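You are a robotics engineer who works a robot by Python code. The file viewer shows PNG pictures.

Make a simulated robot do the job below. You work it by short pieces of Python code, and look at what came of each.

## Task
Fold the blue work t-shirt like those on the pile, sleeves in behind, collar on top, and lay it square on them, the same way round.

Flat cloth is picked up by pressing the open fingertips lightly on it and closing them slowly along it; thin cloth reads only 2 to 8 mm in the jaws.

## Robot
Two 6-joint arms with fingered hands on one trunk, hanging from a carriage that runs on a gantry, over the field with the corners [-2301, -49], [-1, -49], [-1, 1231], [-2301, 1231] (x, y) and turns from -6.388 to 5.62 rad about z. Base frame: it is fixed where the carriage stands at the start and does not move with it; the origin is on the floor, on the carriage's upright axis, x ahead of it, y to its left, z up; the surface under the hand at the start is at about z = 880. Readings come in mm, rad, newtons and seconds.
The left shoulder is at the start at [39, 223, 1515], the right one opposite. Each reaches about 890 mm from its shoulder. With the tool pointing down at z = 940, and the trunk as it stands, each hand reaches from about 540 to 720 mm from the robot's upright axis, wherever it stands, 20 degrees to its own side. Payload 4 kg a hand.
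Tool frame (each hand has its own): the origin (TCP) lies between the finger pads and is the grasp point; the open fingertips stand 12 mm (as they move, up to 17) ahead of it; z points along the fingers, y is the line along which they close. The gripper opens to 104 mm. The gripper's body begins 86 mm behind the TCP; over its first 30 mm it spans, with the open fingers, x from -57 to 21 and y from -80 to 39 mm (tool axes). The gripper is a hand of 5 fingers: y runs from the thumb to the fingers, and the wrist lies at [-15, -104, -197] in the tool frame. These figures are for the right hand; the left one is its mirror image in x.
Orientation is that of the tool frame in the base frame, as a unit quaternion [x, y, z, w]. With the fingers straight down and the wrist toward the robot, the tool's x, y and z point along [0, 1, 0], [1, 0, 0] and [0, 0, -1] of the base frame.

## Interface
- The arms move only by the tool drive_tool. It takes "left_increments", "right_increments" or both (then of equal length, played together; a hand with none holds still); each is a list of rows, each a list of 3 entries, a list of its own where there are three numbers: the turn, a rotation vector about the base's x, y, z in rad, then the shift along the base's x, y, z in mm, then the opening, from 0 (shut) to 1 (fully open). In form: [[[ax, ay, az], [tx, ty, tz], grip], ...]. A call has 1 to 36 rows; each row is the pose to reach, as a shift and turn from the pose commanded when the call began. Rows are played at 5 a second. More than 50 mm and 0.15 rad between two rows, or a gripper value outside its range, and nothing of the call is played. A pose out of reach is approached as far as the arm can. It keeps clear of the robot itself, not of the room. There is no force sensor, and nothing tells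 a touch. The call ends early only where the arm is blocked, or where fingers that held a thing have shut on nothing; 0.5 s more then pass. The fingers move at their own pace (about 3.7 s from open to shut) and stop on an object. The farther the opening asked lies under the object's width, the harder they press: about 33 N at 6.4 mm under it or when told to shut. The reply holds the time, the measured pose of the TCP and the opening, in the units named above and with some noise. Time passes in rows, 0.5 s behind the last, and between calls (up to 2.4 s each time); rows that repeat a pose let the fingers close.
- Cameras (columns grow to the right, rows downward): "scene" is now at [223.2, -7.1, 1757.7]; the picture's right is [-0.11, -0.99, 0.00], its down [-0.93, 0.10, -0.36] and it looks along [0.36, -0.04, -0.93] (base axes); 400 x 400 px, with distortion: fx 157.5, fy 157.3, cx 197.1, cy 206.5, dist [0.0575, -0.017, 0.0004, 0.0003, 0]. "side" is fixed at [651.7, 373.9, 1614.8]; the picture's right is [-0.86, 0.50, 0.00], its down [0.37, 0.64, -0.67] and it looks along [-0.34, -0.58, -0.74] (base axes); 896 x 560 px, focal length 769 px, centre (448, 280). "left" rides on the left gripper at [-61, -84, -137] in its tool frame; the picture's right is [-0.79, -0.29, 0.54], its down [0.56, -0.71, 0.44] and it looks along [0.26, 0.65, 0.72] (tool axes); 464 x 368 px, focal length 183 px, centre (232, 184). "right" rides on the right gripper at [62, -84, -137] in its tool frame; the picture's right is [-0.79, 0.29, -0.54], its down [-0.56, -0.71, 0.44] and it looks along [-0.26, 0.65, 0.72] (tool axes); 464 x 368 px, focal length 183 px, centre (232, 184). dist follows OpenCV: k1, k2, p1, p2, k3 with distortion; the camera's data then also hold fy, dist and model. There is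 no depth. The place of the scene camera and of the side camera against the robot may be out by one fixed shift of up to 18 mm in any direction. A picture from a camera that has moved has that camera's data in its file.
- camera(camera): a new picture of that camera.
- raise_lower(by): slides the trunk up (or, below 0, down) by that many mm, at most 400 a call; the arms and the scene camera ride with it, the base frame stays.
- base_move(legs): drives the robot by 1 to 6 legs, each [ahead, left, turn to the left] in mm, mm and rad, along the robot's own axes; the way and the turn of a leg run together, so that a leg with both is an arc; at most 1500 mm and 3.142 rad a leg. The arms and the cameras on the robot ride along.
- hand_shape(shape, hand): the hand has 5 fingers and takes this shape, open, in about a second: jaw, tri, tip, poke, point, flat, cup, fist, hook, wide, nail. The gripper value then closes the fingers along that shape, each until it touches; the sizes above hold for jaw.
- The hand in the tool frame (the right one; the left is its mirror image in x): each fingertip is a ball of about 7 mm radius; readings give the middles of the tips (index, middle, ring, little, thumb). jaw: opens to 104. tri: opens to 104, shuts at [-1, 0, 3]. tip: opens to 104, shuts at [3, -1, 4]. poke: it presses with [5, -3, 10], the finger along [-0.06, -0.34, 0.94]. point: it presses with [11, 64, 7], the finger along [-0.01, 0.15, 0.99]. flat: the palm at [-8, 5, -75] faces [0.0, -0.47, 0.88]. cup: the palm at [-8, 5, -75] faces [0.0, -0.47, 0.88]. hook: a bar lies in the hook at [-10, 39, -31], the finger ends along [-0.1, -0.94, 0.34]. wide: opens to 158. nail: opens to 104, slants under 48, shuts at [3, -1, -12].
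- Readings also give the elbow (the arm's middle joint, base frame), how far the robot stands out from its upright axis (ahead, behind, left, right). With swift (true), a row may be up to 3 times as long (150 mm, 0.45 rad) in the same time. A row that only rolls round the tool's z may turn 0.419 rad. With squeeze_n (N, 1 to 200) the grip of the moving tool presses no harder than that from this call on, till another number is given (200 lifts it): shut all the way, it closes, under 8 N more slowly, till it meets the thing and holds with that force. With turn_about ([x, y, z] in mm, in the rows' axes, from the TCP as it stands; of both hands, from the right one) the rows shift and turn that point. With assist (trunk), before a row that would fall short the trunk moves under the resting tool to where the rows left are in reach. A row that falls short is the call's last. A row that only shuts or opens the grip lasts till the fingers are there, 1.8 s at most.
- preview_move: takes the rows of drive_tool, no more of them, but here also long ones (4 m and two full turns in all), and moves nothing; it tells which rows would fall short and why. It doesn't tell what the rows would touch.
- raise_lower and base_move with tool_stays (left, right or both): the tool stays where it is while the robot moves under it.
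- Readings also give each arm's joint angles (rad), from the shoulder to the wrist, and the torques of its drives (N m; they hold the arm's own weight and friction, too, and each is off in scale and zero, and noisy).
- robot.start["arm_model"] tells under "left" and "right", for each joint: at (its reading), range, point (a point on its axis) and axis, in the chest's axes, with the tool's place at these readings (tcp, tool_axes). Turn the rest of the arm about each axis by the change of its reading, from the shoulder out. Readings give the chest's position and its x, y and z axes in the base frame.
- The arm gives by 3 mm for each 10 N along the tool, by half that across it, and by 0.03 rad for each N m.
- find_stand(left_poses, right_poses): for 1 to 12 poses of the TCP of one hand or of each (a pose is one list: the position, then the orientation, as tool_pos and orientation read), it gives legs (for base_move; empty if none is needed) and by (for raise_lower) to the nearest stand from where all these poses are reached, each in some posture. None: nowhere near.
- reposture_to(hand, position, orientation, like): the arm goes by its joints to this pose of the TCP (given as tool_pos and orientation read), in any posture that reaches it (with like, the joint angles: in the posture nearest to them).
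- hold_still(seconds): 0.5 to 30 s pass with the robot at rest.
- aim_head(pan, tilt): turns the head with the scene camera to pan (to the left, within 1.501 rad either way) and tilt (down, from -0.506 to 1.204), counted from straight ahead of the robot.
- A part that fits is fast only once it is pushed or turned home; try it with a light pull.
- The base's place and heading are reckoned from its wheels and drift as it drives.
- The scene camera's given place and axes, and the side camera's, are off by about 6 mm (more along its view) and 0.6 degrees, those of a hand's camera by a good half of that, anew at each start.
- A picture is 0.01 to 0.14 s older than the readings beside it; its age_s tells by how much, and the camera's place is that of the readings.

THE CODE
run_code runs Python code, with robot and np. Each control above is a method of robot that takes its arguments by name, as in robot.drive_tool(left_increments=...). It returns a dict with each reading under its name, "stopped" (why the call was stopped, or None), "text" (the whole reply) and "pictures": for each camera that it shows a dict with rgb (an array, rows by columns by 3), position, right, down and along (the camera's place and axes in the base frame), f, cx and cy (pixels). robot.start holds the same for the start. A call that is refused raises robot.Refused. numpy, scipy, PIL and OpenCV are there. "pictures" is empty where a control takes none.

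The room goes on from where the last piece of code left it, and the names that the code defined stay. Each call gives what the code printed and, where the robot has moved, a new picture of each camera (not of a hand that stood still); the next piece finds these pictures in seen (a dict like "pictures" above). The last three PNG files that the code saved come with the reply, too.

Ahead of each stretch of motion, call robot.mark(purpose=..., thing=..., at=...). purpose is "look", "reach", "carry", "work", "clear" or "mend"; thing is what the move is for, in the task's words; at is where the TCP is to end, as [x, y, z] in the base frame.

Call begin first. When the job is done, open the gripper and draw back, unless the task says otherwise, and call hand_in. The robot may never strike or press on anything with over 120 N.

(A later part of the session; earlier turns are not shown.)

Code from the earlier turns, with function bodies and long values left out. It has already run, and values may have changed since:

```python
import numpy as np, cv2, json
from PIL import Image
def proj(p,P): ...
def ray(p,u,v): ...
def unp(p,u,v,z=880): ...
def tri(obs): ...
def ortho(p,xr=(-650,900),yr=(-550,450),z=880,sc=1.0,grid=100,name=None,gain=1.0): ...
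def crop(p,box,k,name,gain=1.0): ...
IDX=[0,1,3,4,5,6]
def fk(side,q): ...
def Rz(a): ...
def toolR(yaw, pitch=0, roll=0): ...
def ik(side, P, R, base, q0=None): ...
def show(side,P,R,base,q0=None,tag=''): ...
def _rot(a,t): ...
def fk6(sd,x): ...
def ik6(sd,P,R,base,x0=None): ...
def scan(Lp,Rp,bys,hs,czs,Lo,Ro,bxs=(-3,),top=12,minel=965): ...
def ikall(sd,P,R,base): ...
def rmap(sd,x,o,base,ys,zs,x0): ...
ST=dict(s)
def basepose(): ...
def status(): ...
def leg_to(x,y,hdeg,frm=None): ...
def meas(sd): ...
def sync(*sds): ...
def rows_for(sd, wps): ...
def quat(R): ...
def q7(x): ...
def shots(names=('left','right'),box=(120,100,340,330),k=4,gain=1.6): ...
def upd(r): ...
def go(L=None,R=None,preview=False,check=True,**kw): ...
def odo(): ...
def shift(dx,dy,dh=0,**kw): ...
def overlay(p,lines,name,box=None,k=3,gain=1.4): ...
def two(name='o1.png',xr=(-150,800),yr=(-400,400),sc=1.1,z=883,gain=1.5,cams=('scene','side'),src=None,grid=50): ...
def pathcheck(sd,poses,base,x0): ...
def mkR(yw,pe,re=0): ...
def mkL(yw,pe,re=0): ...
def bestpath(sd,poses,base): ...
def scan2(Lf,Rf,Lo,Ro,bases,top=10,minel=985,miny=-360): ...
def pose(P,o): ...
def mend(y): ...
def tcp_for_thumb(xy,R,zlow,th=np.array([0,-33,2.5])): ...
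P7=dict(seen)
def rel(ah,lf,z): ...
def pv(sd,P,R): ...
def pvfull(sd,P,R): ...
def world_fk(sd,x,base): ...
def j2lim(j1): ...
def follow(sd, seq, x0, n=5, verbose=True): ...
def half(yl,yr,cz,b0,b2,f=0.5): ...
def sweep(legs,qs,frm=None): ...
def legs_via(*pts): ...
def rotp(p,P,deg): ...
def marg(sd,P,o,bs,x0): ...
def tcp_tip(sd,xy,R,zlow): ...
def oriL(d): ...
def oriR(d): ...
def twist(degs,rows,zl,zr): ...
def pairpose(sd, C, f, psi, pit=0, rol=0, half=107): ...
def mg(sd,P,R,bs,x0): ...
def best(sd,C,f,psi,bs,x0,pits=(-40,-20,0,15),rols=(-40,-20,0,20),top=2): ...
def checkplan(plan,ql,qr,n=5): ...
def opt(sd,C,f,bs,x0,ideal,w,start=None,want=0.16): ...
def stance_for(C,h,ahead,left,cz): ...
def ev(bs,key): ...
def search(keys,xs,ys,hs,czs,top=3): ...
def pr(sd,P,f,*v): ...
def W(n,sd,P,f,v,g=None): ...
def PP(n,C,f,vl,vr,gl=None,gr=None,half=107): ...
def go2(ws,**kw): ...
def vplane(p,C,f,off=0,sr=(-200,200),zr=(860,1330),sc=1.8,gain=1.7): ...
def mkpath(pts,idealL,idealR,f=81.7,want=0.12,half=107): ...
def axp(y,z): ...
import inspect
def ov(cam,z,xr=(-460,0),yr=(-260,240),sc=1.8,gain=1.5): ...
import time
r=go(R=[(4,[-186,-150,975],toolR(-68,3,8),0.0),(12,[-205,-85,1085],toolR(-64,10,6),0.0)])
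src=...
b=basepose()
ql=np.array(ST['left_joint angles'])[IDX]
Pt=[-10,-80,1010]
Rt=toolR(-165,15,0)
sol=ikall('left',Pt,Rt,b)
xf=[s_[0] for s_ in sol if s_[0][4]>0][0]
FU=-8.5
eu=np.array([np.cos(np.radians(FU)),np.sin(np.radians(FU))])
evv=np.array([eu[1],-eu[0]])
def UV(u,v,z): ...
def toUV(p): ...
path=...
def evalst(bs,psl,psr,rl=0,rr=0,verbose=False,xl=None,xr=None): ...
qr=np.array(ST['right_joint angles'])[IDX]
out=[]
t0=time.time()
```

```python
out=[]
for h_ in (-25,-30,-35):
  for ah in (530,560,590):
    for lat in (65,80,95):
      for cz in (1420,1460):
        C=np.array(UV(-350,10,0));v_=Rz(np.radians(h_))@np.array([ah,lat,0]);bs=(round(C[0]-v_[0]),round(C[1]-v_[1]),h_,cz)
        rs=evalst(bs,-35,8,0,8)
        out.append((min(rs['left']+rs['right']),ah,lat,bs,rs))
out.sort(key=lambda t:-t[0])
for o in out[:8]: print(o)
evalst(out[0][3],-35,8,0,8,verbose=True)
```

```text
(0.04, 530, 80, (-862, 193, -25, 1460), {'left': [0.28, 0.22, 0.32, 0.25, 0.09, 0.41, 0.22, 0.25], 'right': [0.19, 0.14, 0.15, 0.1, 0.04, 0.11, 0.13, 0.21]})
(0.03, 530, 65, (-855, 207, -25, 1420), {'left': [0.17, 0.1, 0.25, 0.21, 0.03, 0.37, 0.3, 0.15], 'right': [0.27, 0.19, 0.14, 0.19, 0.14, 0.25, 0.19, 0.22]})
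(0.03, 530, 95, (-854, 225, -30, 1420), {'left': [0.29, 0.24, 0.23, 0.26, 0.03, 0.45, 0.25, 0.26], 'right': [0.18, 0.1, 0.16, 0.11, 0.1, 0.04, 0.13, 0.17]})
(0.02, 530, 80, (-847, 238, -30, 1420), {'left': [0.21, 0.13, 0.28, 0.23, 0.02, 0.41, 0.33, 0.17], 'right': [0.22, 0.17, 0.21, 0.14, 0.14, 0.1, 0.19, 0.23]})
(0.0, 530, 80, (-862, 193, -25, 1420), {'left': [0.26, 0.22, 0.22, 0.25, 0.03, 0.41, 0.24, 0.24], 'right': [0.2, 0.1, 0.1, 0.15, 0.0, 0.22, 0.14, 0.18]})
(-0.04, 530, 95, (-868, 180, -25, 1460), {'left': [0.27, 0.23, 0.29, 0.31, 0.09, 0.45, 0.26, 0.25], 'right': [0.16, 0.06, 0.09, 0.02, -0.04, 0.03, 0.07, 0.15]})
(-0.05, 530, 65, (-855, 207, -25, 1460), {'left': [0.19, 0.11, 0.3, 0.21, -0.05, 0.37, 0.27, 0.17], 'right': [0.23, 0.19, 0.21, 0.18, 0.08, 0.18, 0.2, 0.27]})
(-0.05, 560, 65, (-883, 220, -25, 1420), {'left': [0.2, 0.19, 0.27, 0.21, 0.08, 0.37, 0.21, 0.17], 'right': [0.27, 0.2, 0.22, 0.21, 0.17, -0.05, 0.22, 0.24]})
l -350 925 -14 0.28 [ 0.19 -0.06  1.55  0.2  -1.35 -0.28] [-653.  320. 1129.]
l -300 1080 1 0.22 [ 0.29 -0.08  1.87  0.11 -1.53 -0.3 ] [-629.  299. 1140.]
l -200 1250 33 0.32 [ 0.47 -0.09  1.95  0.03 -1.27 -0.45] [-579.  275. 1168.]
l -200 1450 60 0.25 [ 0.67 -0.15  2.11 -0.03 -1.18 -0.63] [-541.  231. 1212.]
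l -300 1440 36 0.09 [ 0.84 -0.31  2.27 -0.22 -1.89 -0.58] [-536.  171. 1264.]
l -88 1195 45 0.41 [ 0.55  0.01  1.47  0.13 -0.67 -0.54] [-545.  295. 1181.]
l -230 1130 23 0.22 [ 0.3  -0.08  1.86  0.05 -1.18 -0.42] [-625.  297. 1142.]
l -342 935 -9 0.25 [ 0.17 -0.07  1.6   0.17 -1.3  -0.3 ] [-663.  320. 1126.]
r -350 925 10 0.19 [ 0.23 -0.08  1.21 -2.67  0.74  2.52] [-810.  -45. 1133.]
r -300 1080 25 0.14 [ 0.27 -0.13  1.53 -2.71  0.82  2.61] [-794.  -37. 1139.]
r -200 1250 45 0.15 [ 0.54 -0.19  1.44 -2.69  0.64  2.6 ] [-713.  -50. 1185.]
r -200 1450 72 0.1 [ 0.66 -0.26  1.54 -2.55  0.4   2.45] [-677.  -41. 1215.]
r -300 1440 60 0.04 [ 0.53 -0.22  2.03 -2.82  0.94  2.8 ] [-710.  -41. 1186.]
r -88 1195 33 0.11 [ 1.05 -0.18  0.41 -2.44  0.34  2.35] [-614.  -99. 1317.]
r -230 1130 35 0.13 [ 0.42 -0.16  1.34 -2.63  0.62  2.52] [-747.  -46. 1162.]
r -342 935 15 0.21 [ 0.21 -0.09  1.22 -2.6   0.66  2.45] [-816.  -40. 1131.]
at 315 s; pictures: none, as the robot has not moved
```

```python
robot.mark(purpose='mend',thing='blue work t-shirt, rolled shoulder',at=[-158,-174,950])
Rd=toolR(-62,6,8)
r=go(R=[(6,[-185,-135,1020],toolR(-63,8,7),0.0),(12,[-160,-170,955],Rd,0.0),(14,[-158,-173,950],Rd,0.0),(21,[-150,-188,952],Rd,0.42),(23,[-150,-190,970],Rd,0.45),(29,[-165,-140,1075],toolR(-65,8,7),0.55)])
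if r:
    status()
    src={k:robot.camera(camera=k)['pictures'][k] for k in ('scene','side','left','right')}
    crop(src['left'],(280,0,464,280),4,'l.png',1.8)
    crop(src['right'],(0,110,400,368),3,'r.png',1.8)
    Image.fromarray(np.hstack([ov('scene',925),ov('right',935)])).save('o2.png')
```

```text
right cmd [-165. -140. 1075.] meas-cmd [-0.4 -0.3  0.2] rot err [ 0.002  0.001 -0.003] open 56.0
left [84.5, -120.5, 1065.4] open 46.8 q [ 0.227 -0.058  1.909  0.237 -1.405 -0.246] elbow [127.0, 277.0, 1121.0] tq [11.88 -2.85  8.82 -0.6   0.89 -0.04]
right [-165.4, -140.3, 1075.2] open 56.0 q [ 0.41  -0.051  1.522 -2.731  1.285  2.688] elbow [-285.0, 256.0, 1146.0] tq [21.28 -2.5   5.57  1.71 -0.56 -0.13]
base [-60.9, 439.6, -1.664] chest [-61.5, 441.4, 1449.0] t 320.8
at 321 s; pictures: scene, right, side, l.png, r.png, o2.png
```

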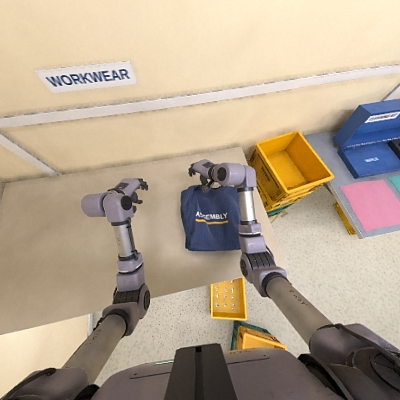

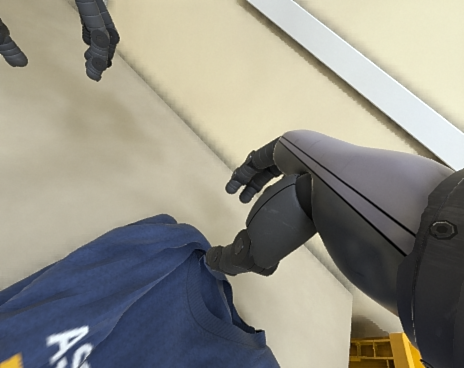

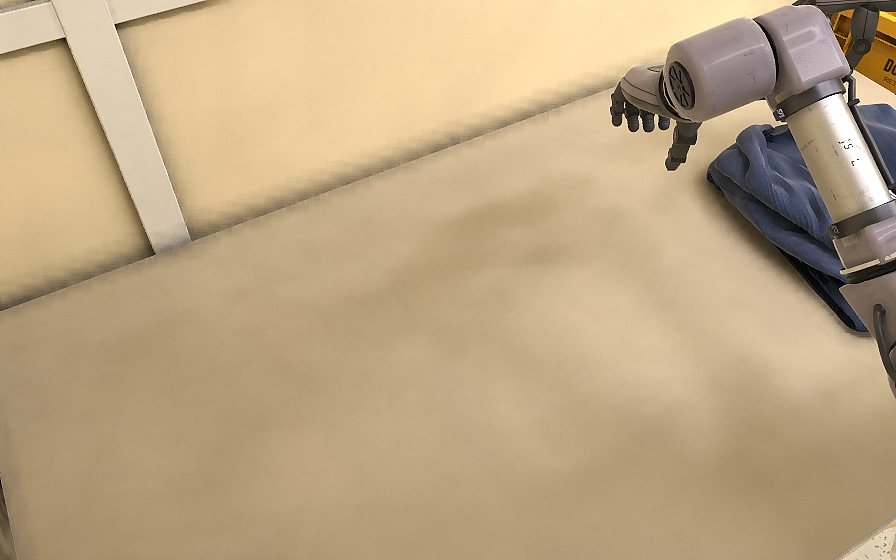

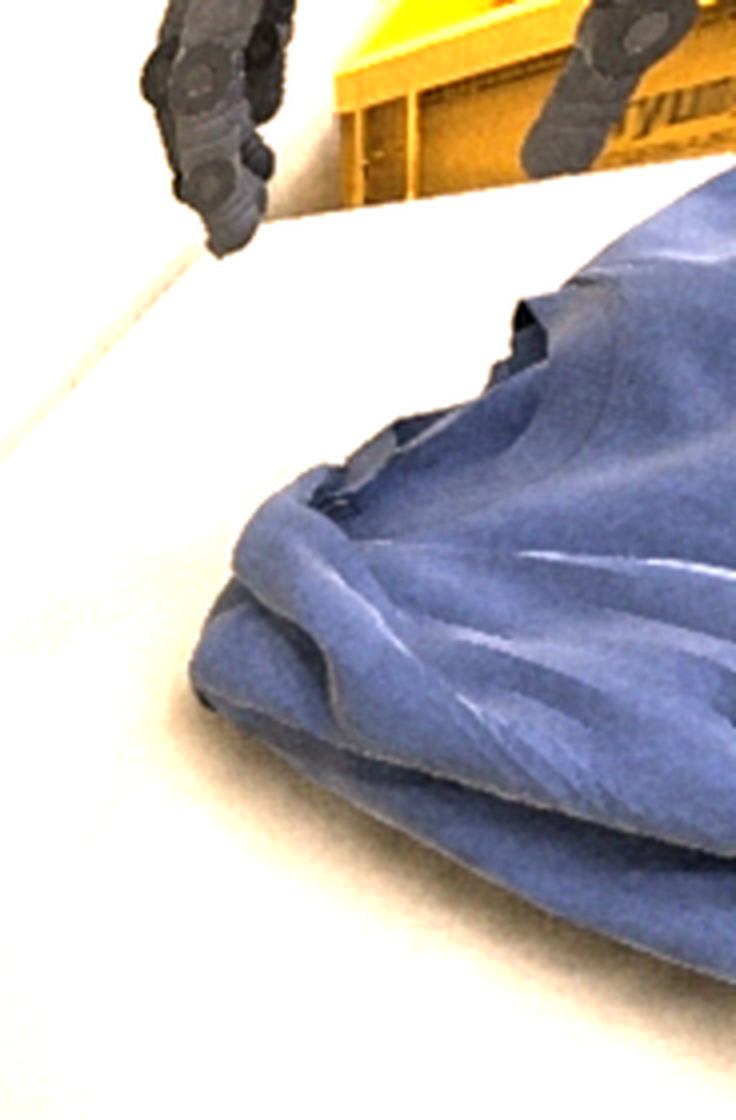

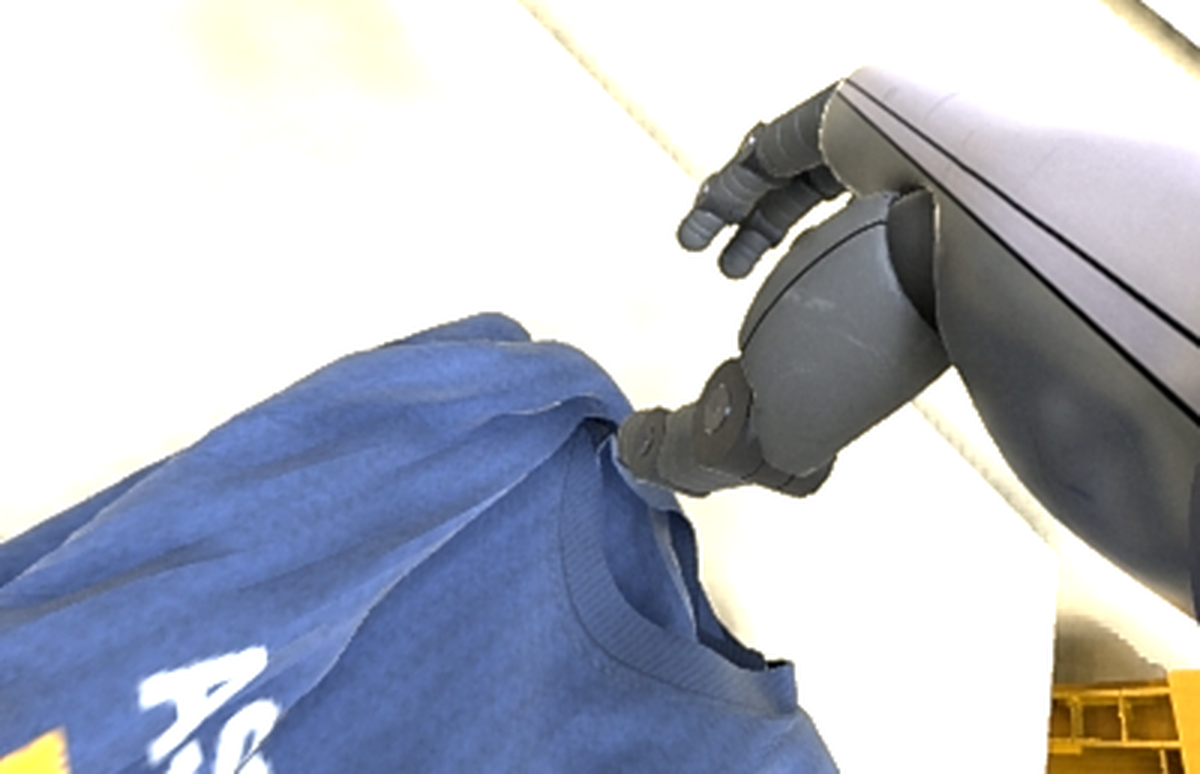

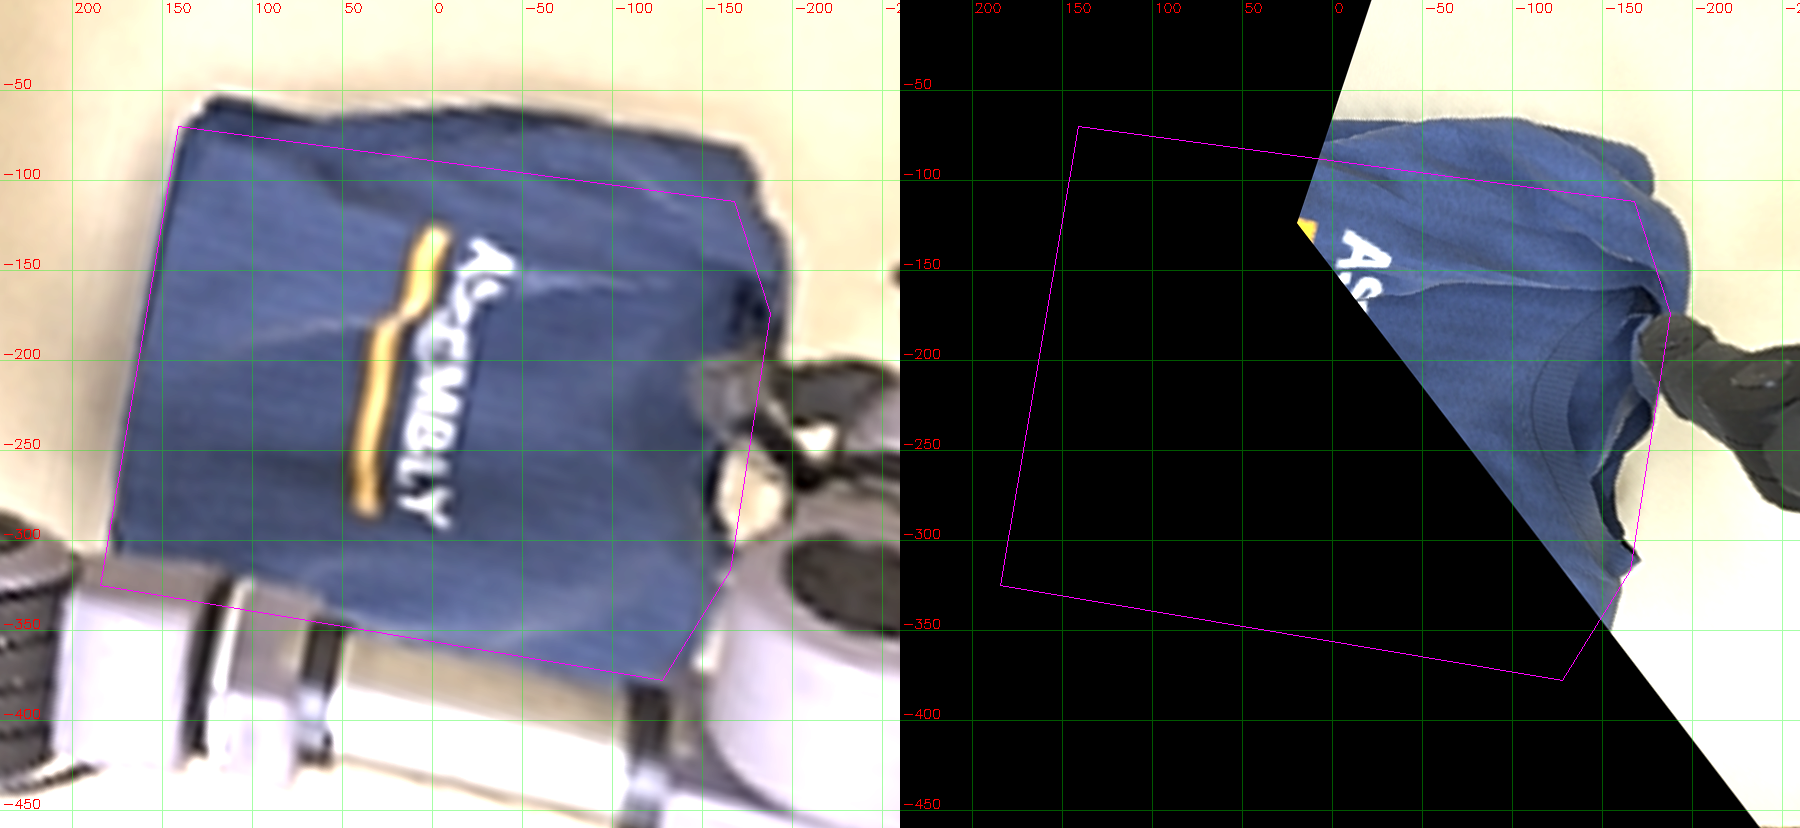

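```python
ql=np.array(ST['left_joint angles'])[IDX];qr=np.array(ST['right_joint angles'])[IDX]
lg=legs_via((-885,216,-26))
sw=sweep(lg,{'left':ql,'right':qr});print(lg,sw)
if sw[0][4]>-370:
    robot.mark(purpose='mend',thing='blue work t-shirt, neat edge',at=[-380,-86,1075])
    r=upd(robot.base_move(legs=lg));sync();status()
    src={k:robot.camera(camera=k)['pictures'][k] for k in ('scene','side','left','right')}
    Image.fromarray(np.hstack([ov('left',925,xr=(-480,-20)),ov('right',925,xr=(-480,-20))])).save('o2.png')
    Image.fromarray(np.hstack([ov('scene',925,xr=(-480,-20)),ov('side',925,xr=(-480,-20))])).save('o1.png')
```

```text
[[-222.0420387950531, -880.7631141580634, 1.2102143944814743]] [(-885, 216, np.float64(-26.0), 'miny', -214, 'maxx', 219)]
!! cut short: leg 1
left [-330.3, 143.7, 1065.5] open 46.8 q [ 0.225 -0.058  1.909  0.237 -1.405 -0.246] elbow [-680.0, 338.0, 1121.0] tq [12.13 -2.02  8.56 -0.4   0.75  0.02]
right [-409.4, -93.8, 1074.7] open 56.7 q [ 0.41  -0.051  1.52  -2.73   1.286  2.686] elbow [-821.0, -50.0, 1146.0] tq [21.21 -2.6   6.24  1.61 -0.59  0.  ]
base [-901.7, 227.0, -0.492] chest [-904.7, 228.1, 1449.0] t 325.7
at 326 s; pictures: scene, right, left, side, o2.png, o1.png
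```

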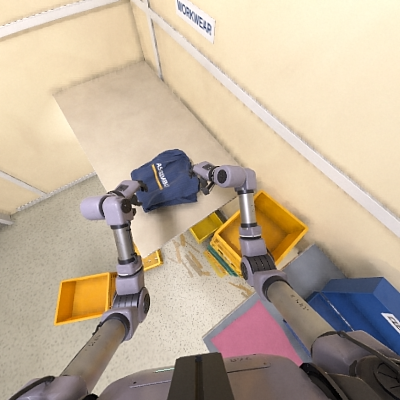

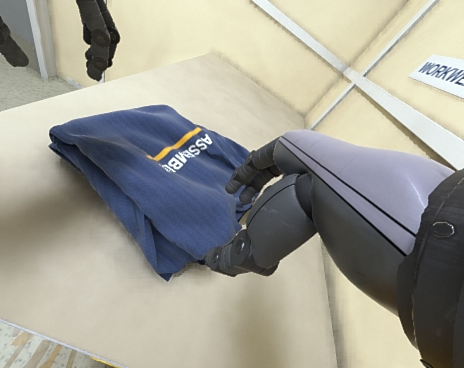

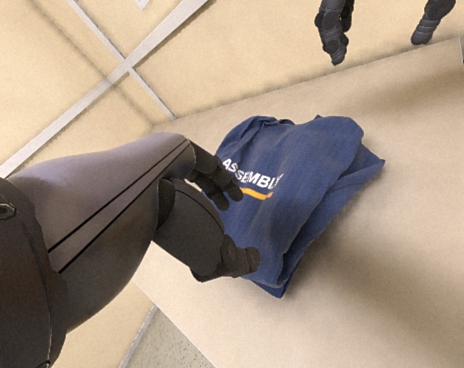

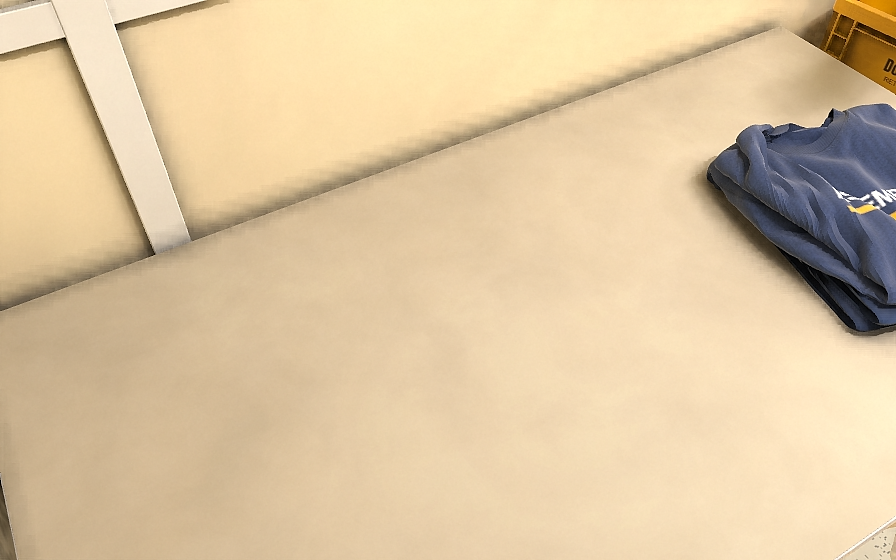

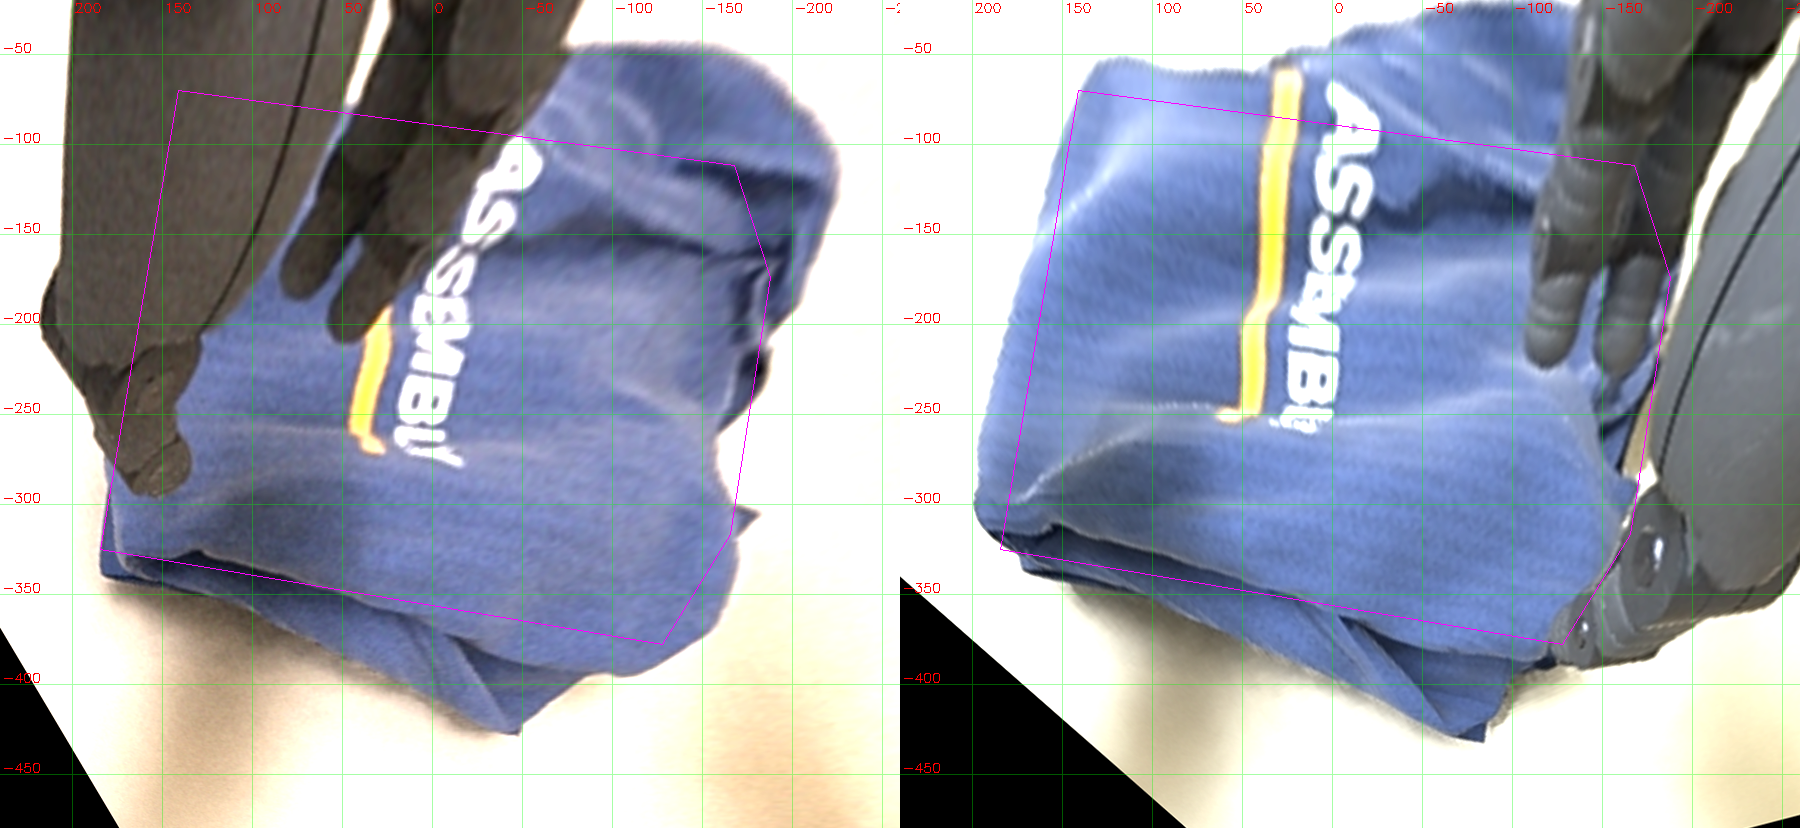

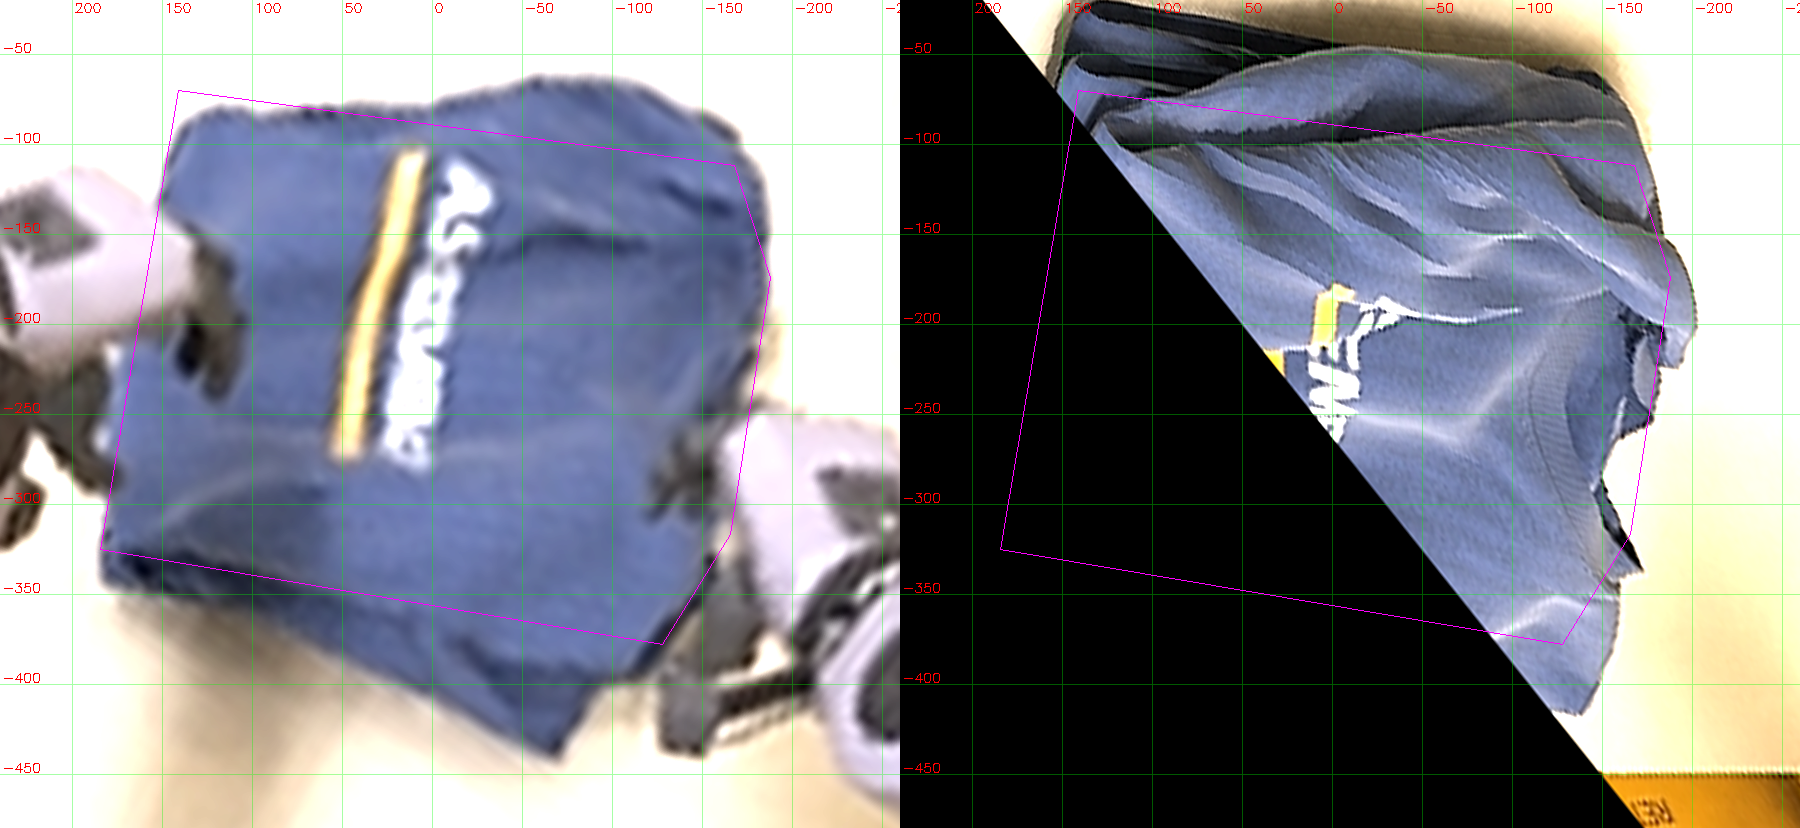

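```python
print([l for l in r['text'].split('\n') if 'finger' not in l and 'joint' not in l]);print(r['stopped'])
crop(src['right'],(30,90,250,300),5,'r.png',2.0)
crop(src['left'],(210,100,400,310),5,'l.png',2.0)
```

```text
['t: 325.7', 'left_tool_pos: [-330.3, 143.7, 1065.5]', 'left_orientation: [0.925, 0.371, -0.014, 0.079]', 'left_opening: 46.8', 'left_shape: jaw', 'left_elbow: [-680.0, 338.0, 1121.0]', 'right_tool_pos: [-409.4, -93.8, 1074.7]', 'right_orientation: [0.695, 0.713, 0.091, 0.003]', 'right_opening: 56.7', 'right_shape: jaw', 'right_elbow: [-821.0, -50.0, 1146.0]', 'trunk travel left (down, up): [-622.0, 178.0]', 'robot x, y, heading: [-901.7, 227.0, -0.492]', 'stands out: [660.0, 90.0, 310.0, 280.0]', 'chest position: [-904.7, 228.1, 1449.0]', 'chest axes: [[0.8813, -0.4725, 0.0002], [0.4725, 0.8813, 0.0001], [-0.0002, 0.0, 1.0]]', 'head pan, tilt: [-0.112, 1.201]', 'cut short: leg 1']
None
at 326 s; pictures: r.png, l.png
```

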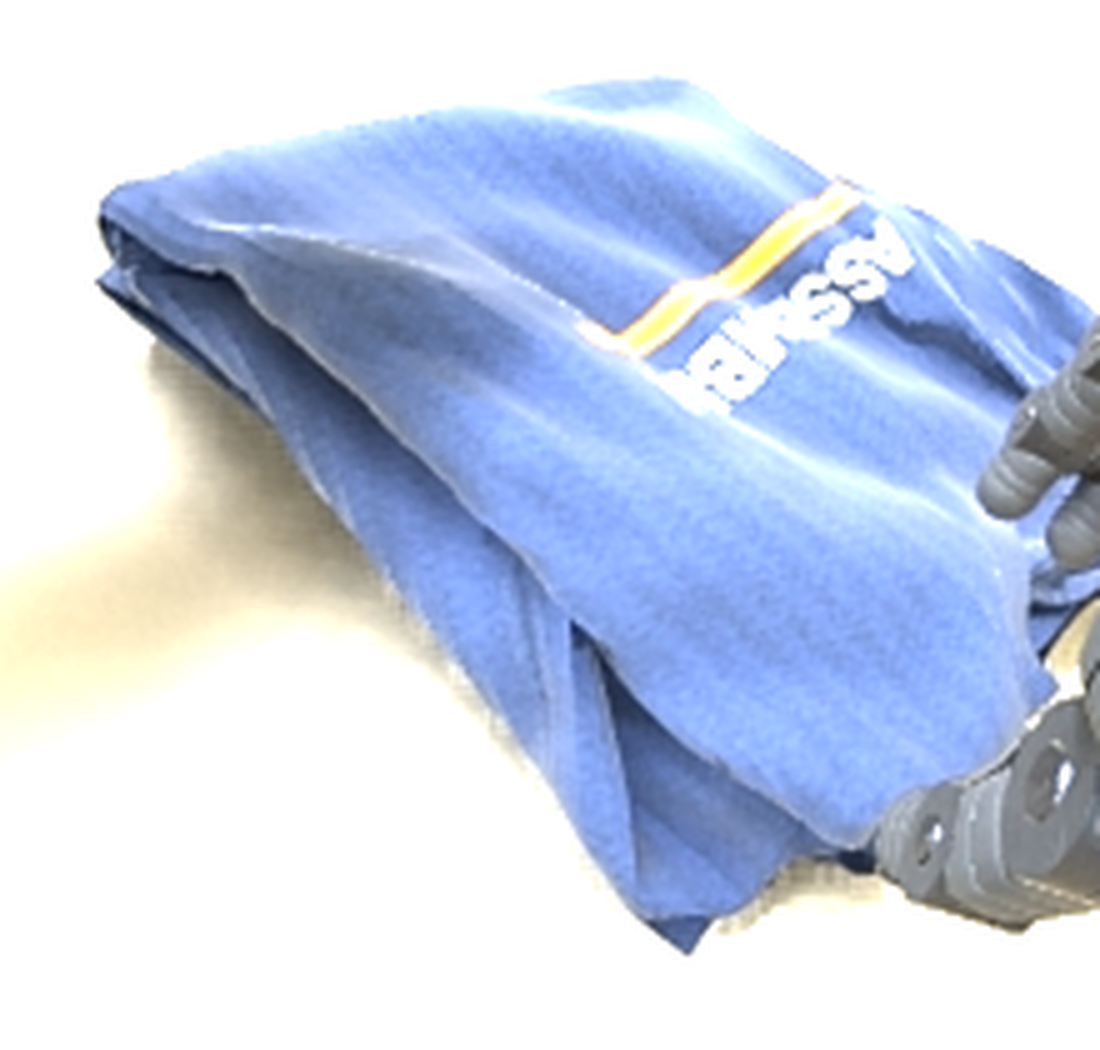

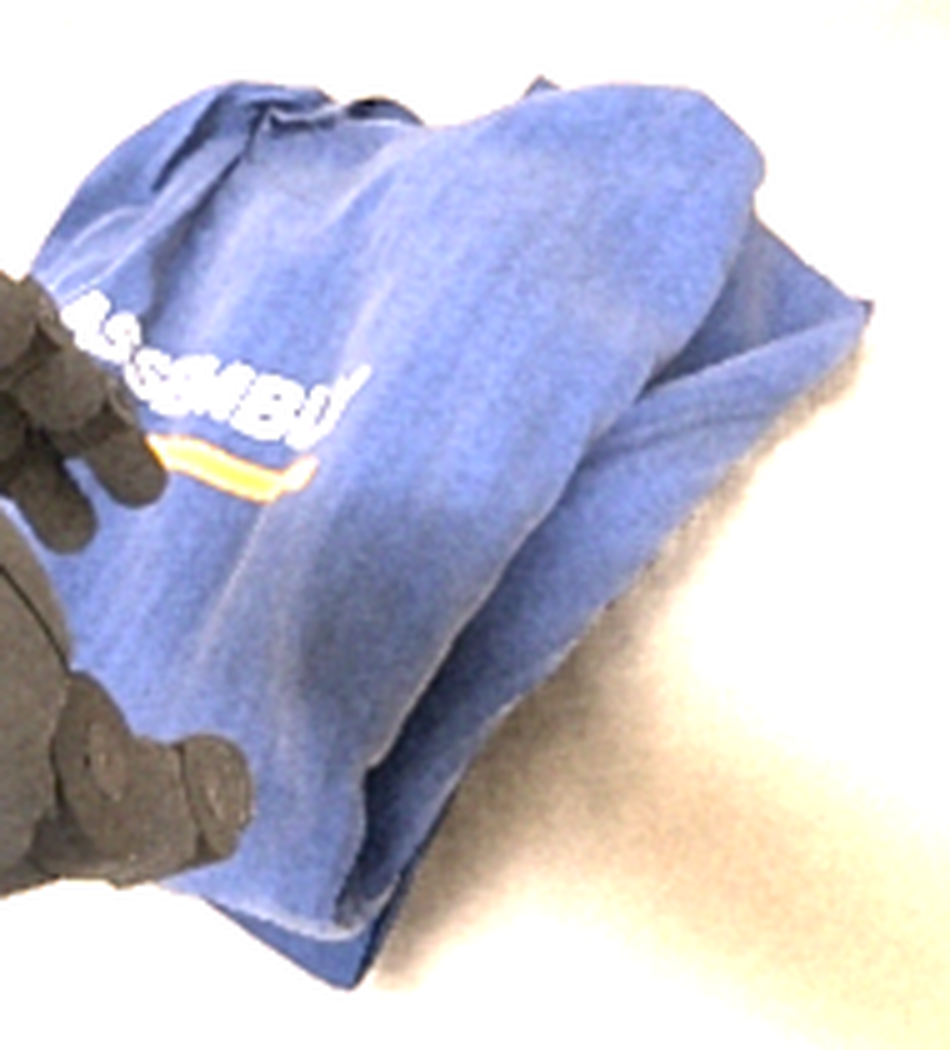

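```python
S_,L_,R_,C_=src['side'],src['left'],src['right'],src['scene']
def rp(x,y): return (R_,30+x/5,90+y/5)
def lp(x,y): return (L_,210+x/5,100+y/5)
for nm,a_,b2 in [('hem tip low',(690,953),(873,303)),('hem tip up',(637,912),(862,312)),('band enters',(578,622),(645,385)),('fold corner in',(108,235),(340,925)),('pile corner',(98,287),(352,988)),('top edge kink',(228,272),(368,768)),('shoulder corner',(850,850),(765,165)),('collar tip',(1055,688),(540,76)),('bar end',(582,328),(315,462))]:
    X,e=tri([rp(*a_),lp(*b2)]);print(nm,X,e,toUV(X))
print(L_['position'].round(),R_['position'].round())
ortho(C_,xr=(-1000,-250),yr=(-450,300),z=937,sc=1.2,name='o1.png',gain=1.2,grid=50);
```

```text
hem tip low [-422.4  -87.5  880.7] [4.1, 4.1] (-405, 149)
hem tip up [-422.3  -66.5  899.4] [2.2, 2.2] (-408, 128)
band enters [-372.9   -6.7  938.2] [4.0, 4.0] (-368, 62)
fold corner in [-334.6  170.1  941.6] [2.9, 2.9] (-356, -119)
pile corner [-330.6  182.   909. ] [2.3, 2.3] (-354, -131)
top edge kink [-334.2  133.   953.7] [3.1, 3.1] (-350, -82)
shoulder corner [-390.9 -113.   925.6] [4.2, 4.2] (-370, 170)
collar tip [-311.3 -158.1  944.8] [4.0, 4.0] (-285, 202)
bar end [-291.6   47.9  963.7] [3.2, 3.2] (-295, -4)
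[-437.  184. 1194.] [-514.  -52. 1207.]
at 326 s; pictures: o1.png
```

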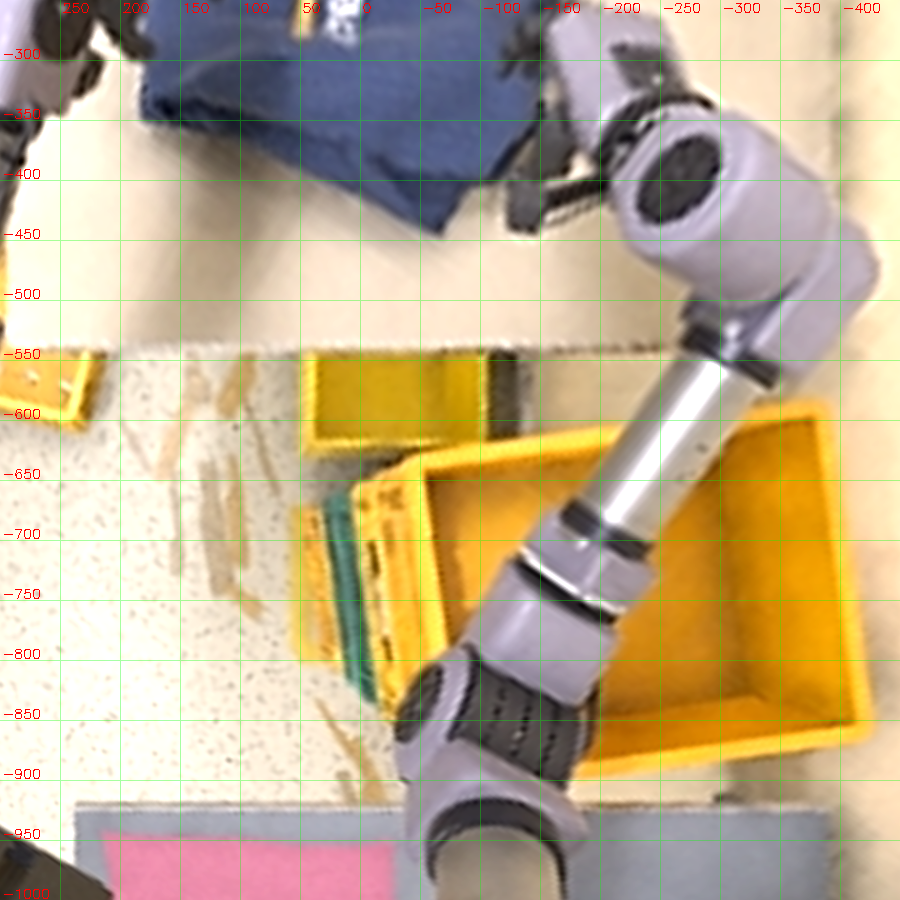

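```python
Rh=toolR(6,18,0)
robot.mark(purpose='mend',thing='blue work t-shirt, hem corner',at=[-413,-68,893])
r=go(R=[(7,[-428,-70,960],Rh,0.42),(12,[-426,-68,901],Rh,0.42)])
if r:
    status()
    src={k:robot.camera(camera=k)['pictures'][k] for k in ('scene','left','right')}
    crop(src['right'],(110,120,320,330),5,'r.png',2.0)
    crop(src['left'],(310,80,440,210),7,'l.png',2.0)
```

```text
right cmd [-426.  -68.  901.] meas-cmd [-0.4 -0.2  0.2] rot err [0.002 0.003 0.   ] open 44.6
left [-330.8, 143.7, 1065.3] open 46.8 q [ 0.225 -0.059  1.909  0.237 -1.405 -0.246] elbow [-680.0, 338.0, 1121.0] tq [11.96 -2.17  8.76 -0.4   0.72 -0.07]
right [-426.4, -68.2, 901.2] open 44.6 q [ 0.197 -0.086  1.115 -2.377  0.616  2.047] elbow [-876.0, -7.0, 1119.0] tq [16.72 -2.25  5.58  1.35 -0.42 -0.05]
base [-901.9, 226.8, -0.492] chest [-905.1, 228.0, 1449.0] t 328.4
at 329 s; pictures: scene, right, side, r.png, l.png
```

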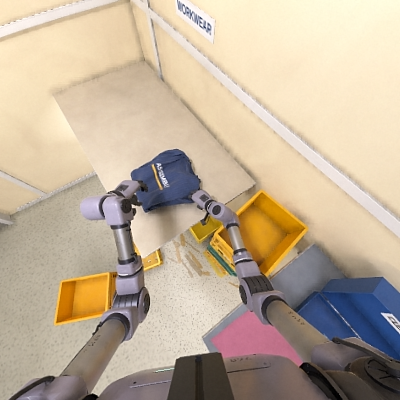

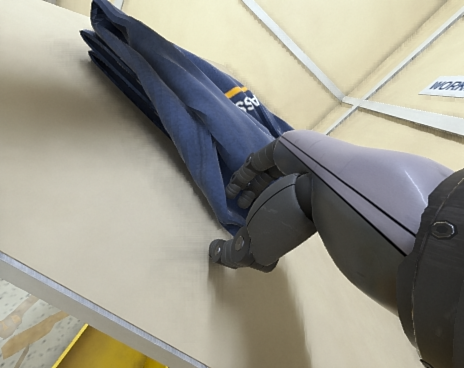

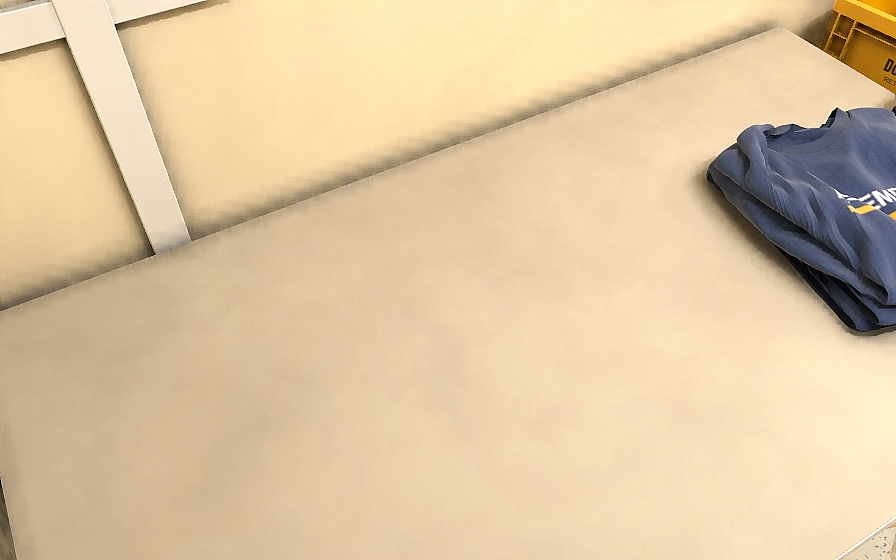

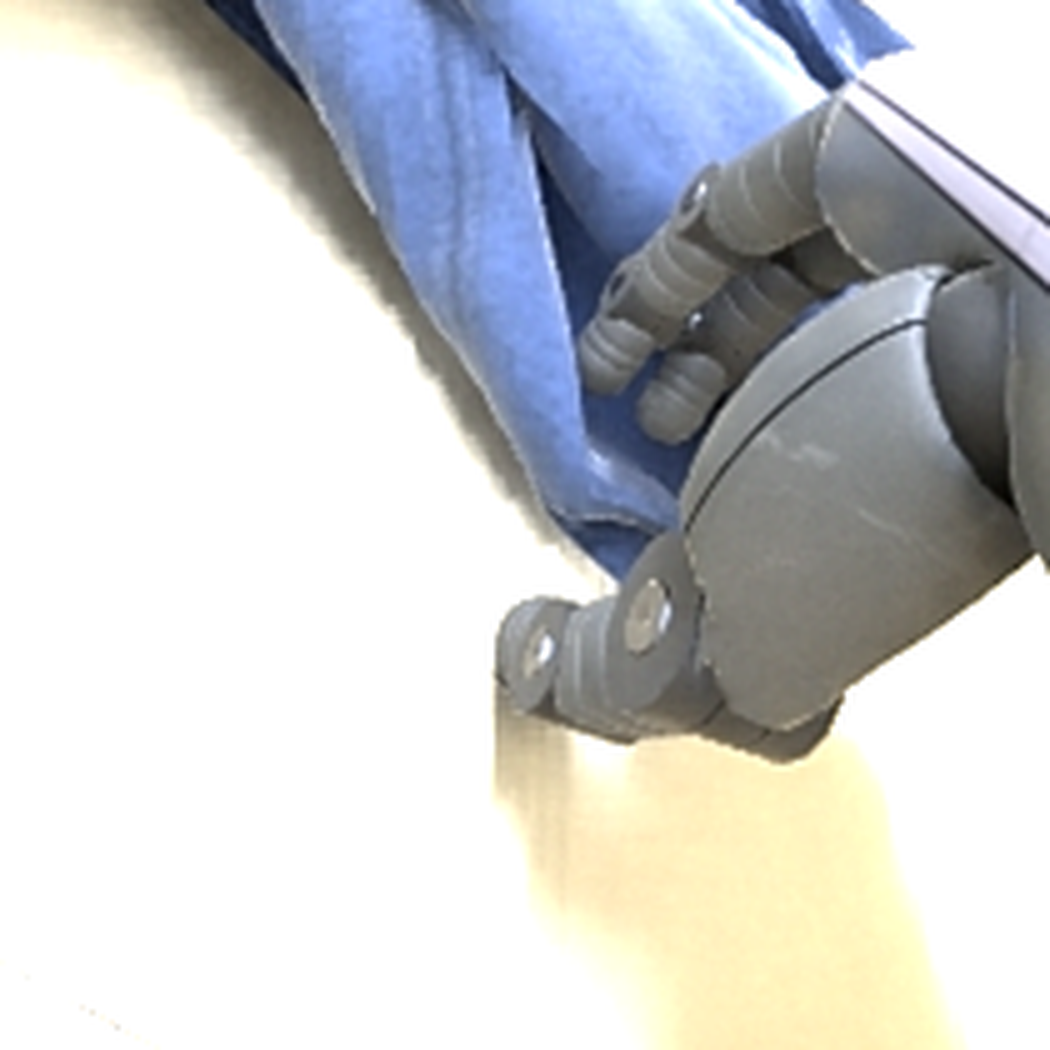

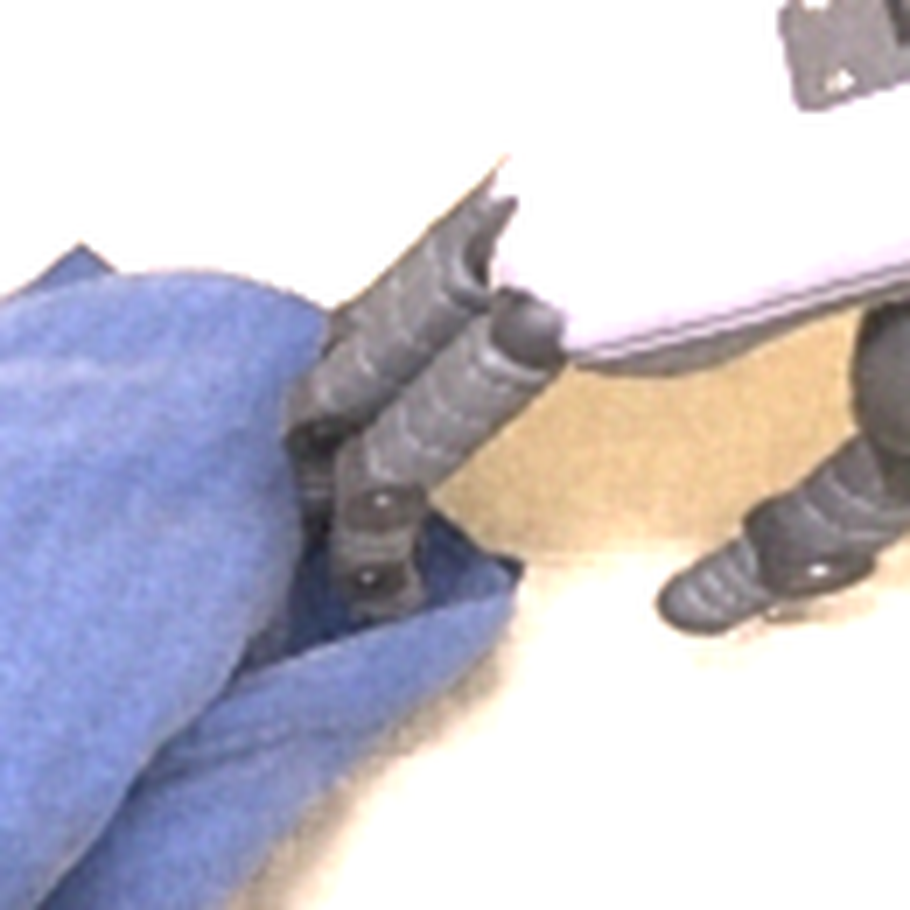

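```python
r=go(R=[(10,[-411,-66,893],Rh,0.0),(13,[-411,-66,893],Rh,0.0)])
if r:
    status()
    src={k:robot.camera(camera=k)['pictures'][k] for k in ('scene','left','right')}
    crop(src['right'],(110,120,320,330),5,'r.png',2.0)
    crop(src['left'],(310,80,440,210),7,'l.png',2.0)
```

```text
right cmd [-411.  -66.  893.] meas-cmd [-0.4  0.1  0.4] rot err [0.    0.001 0.003] open 0.0
left [-330.5, 143.6, 1065.5] open 46.8 q [ 0.225 -0.058  1.909  0.237 -1.405 -0.246] elbow [-680.0, 338.0, 1121.0] tq [12.14 -2.47  8.79 -0.45  0.81  0.01]
right [-411.4, -65.9, 893.4] open 0.0 q [ 0.246 -0.103  1.016 -2.351  0.569  1.997] elbow [-859.0, -9.0, 1124.0] tq [15.96 -3.4   5.14  0.93 -0.15 -0.07]
base [-901.9, 226.9, -0.492] chest [-904.9, 227.9, 1449.0] t 332.4
at 333 s; pictures: scene, right, side, r.png, l.png
```

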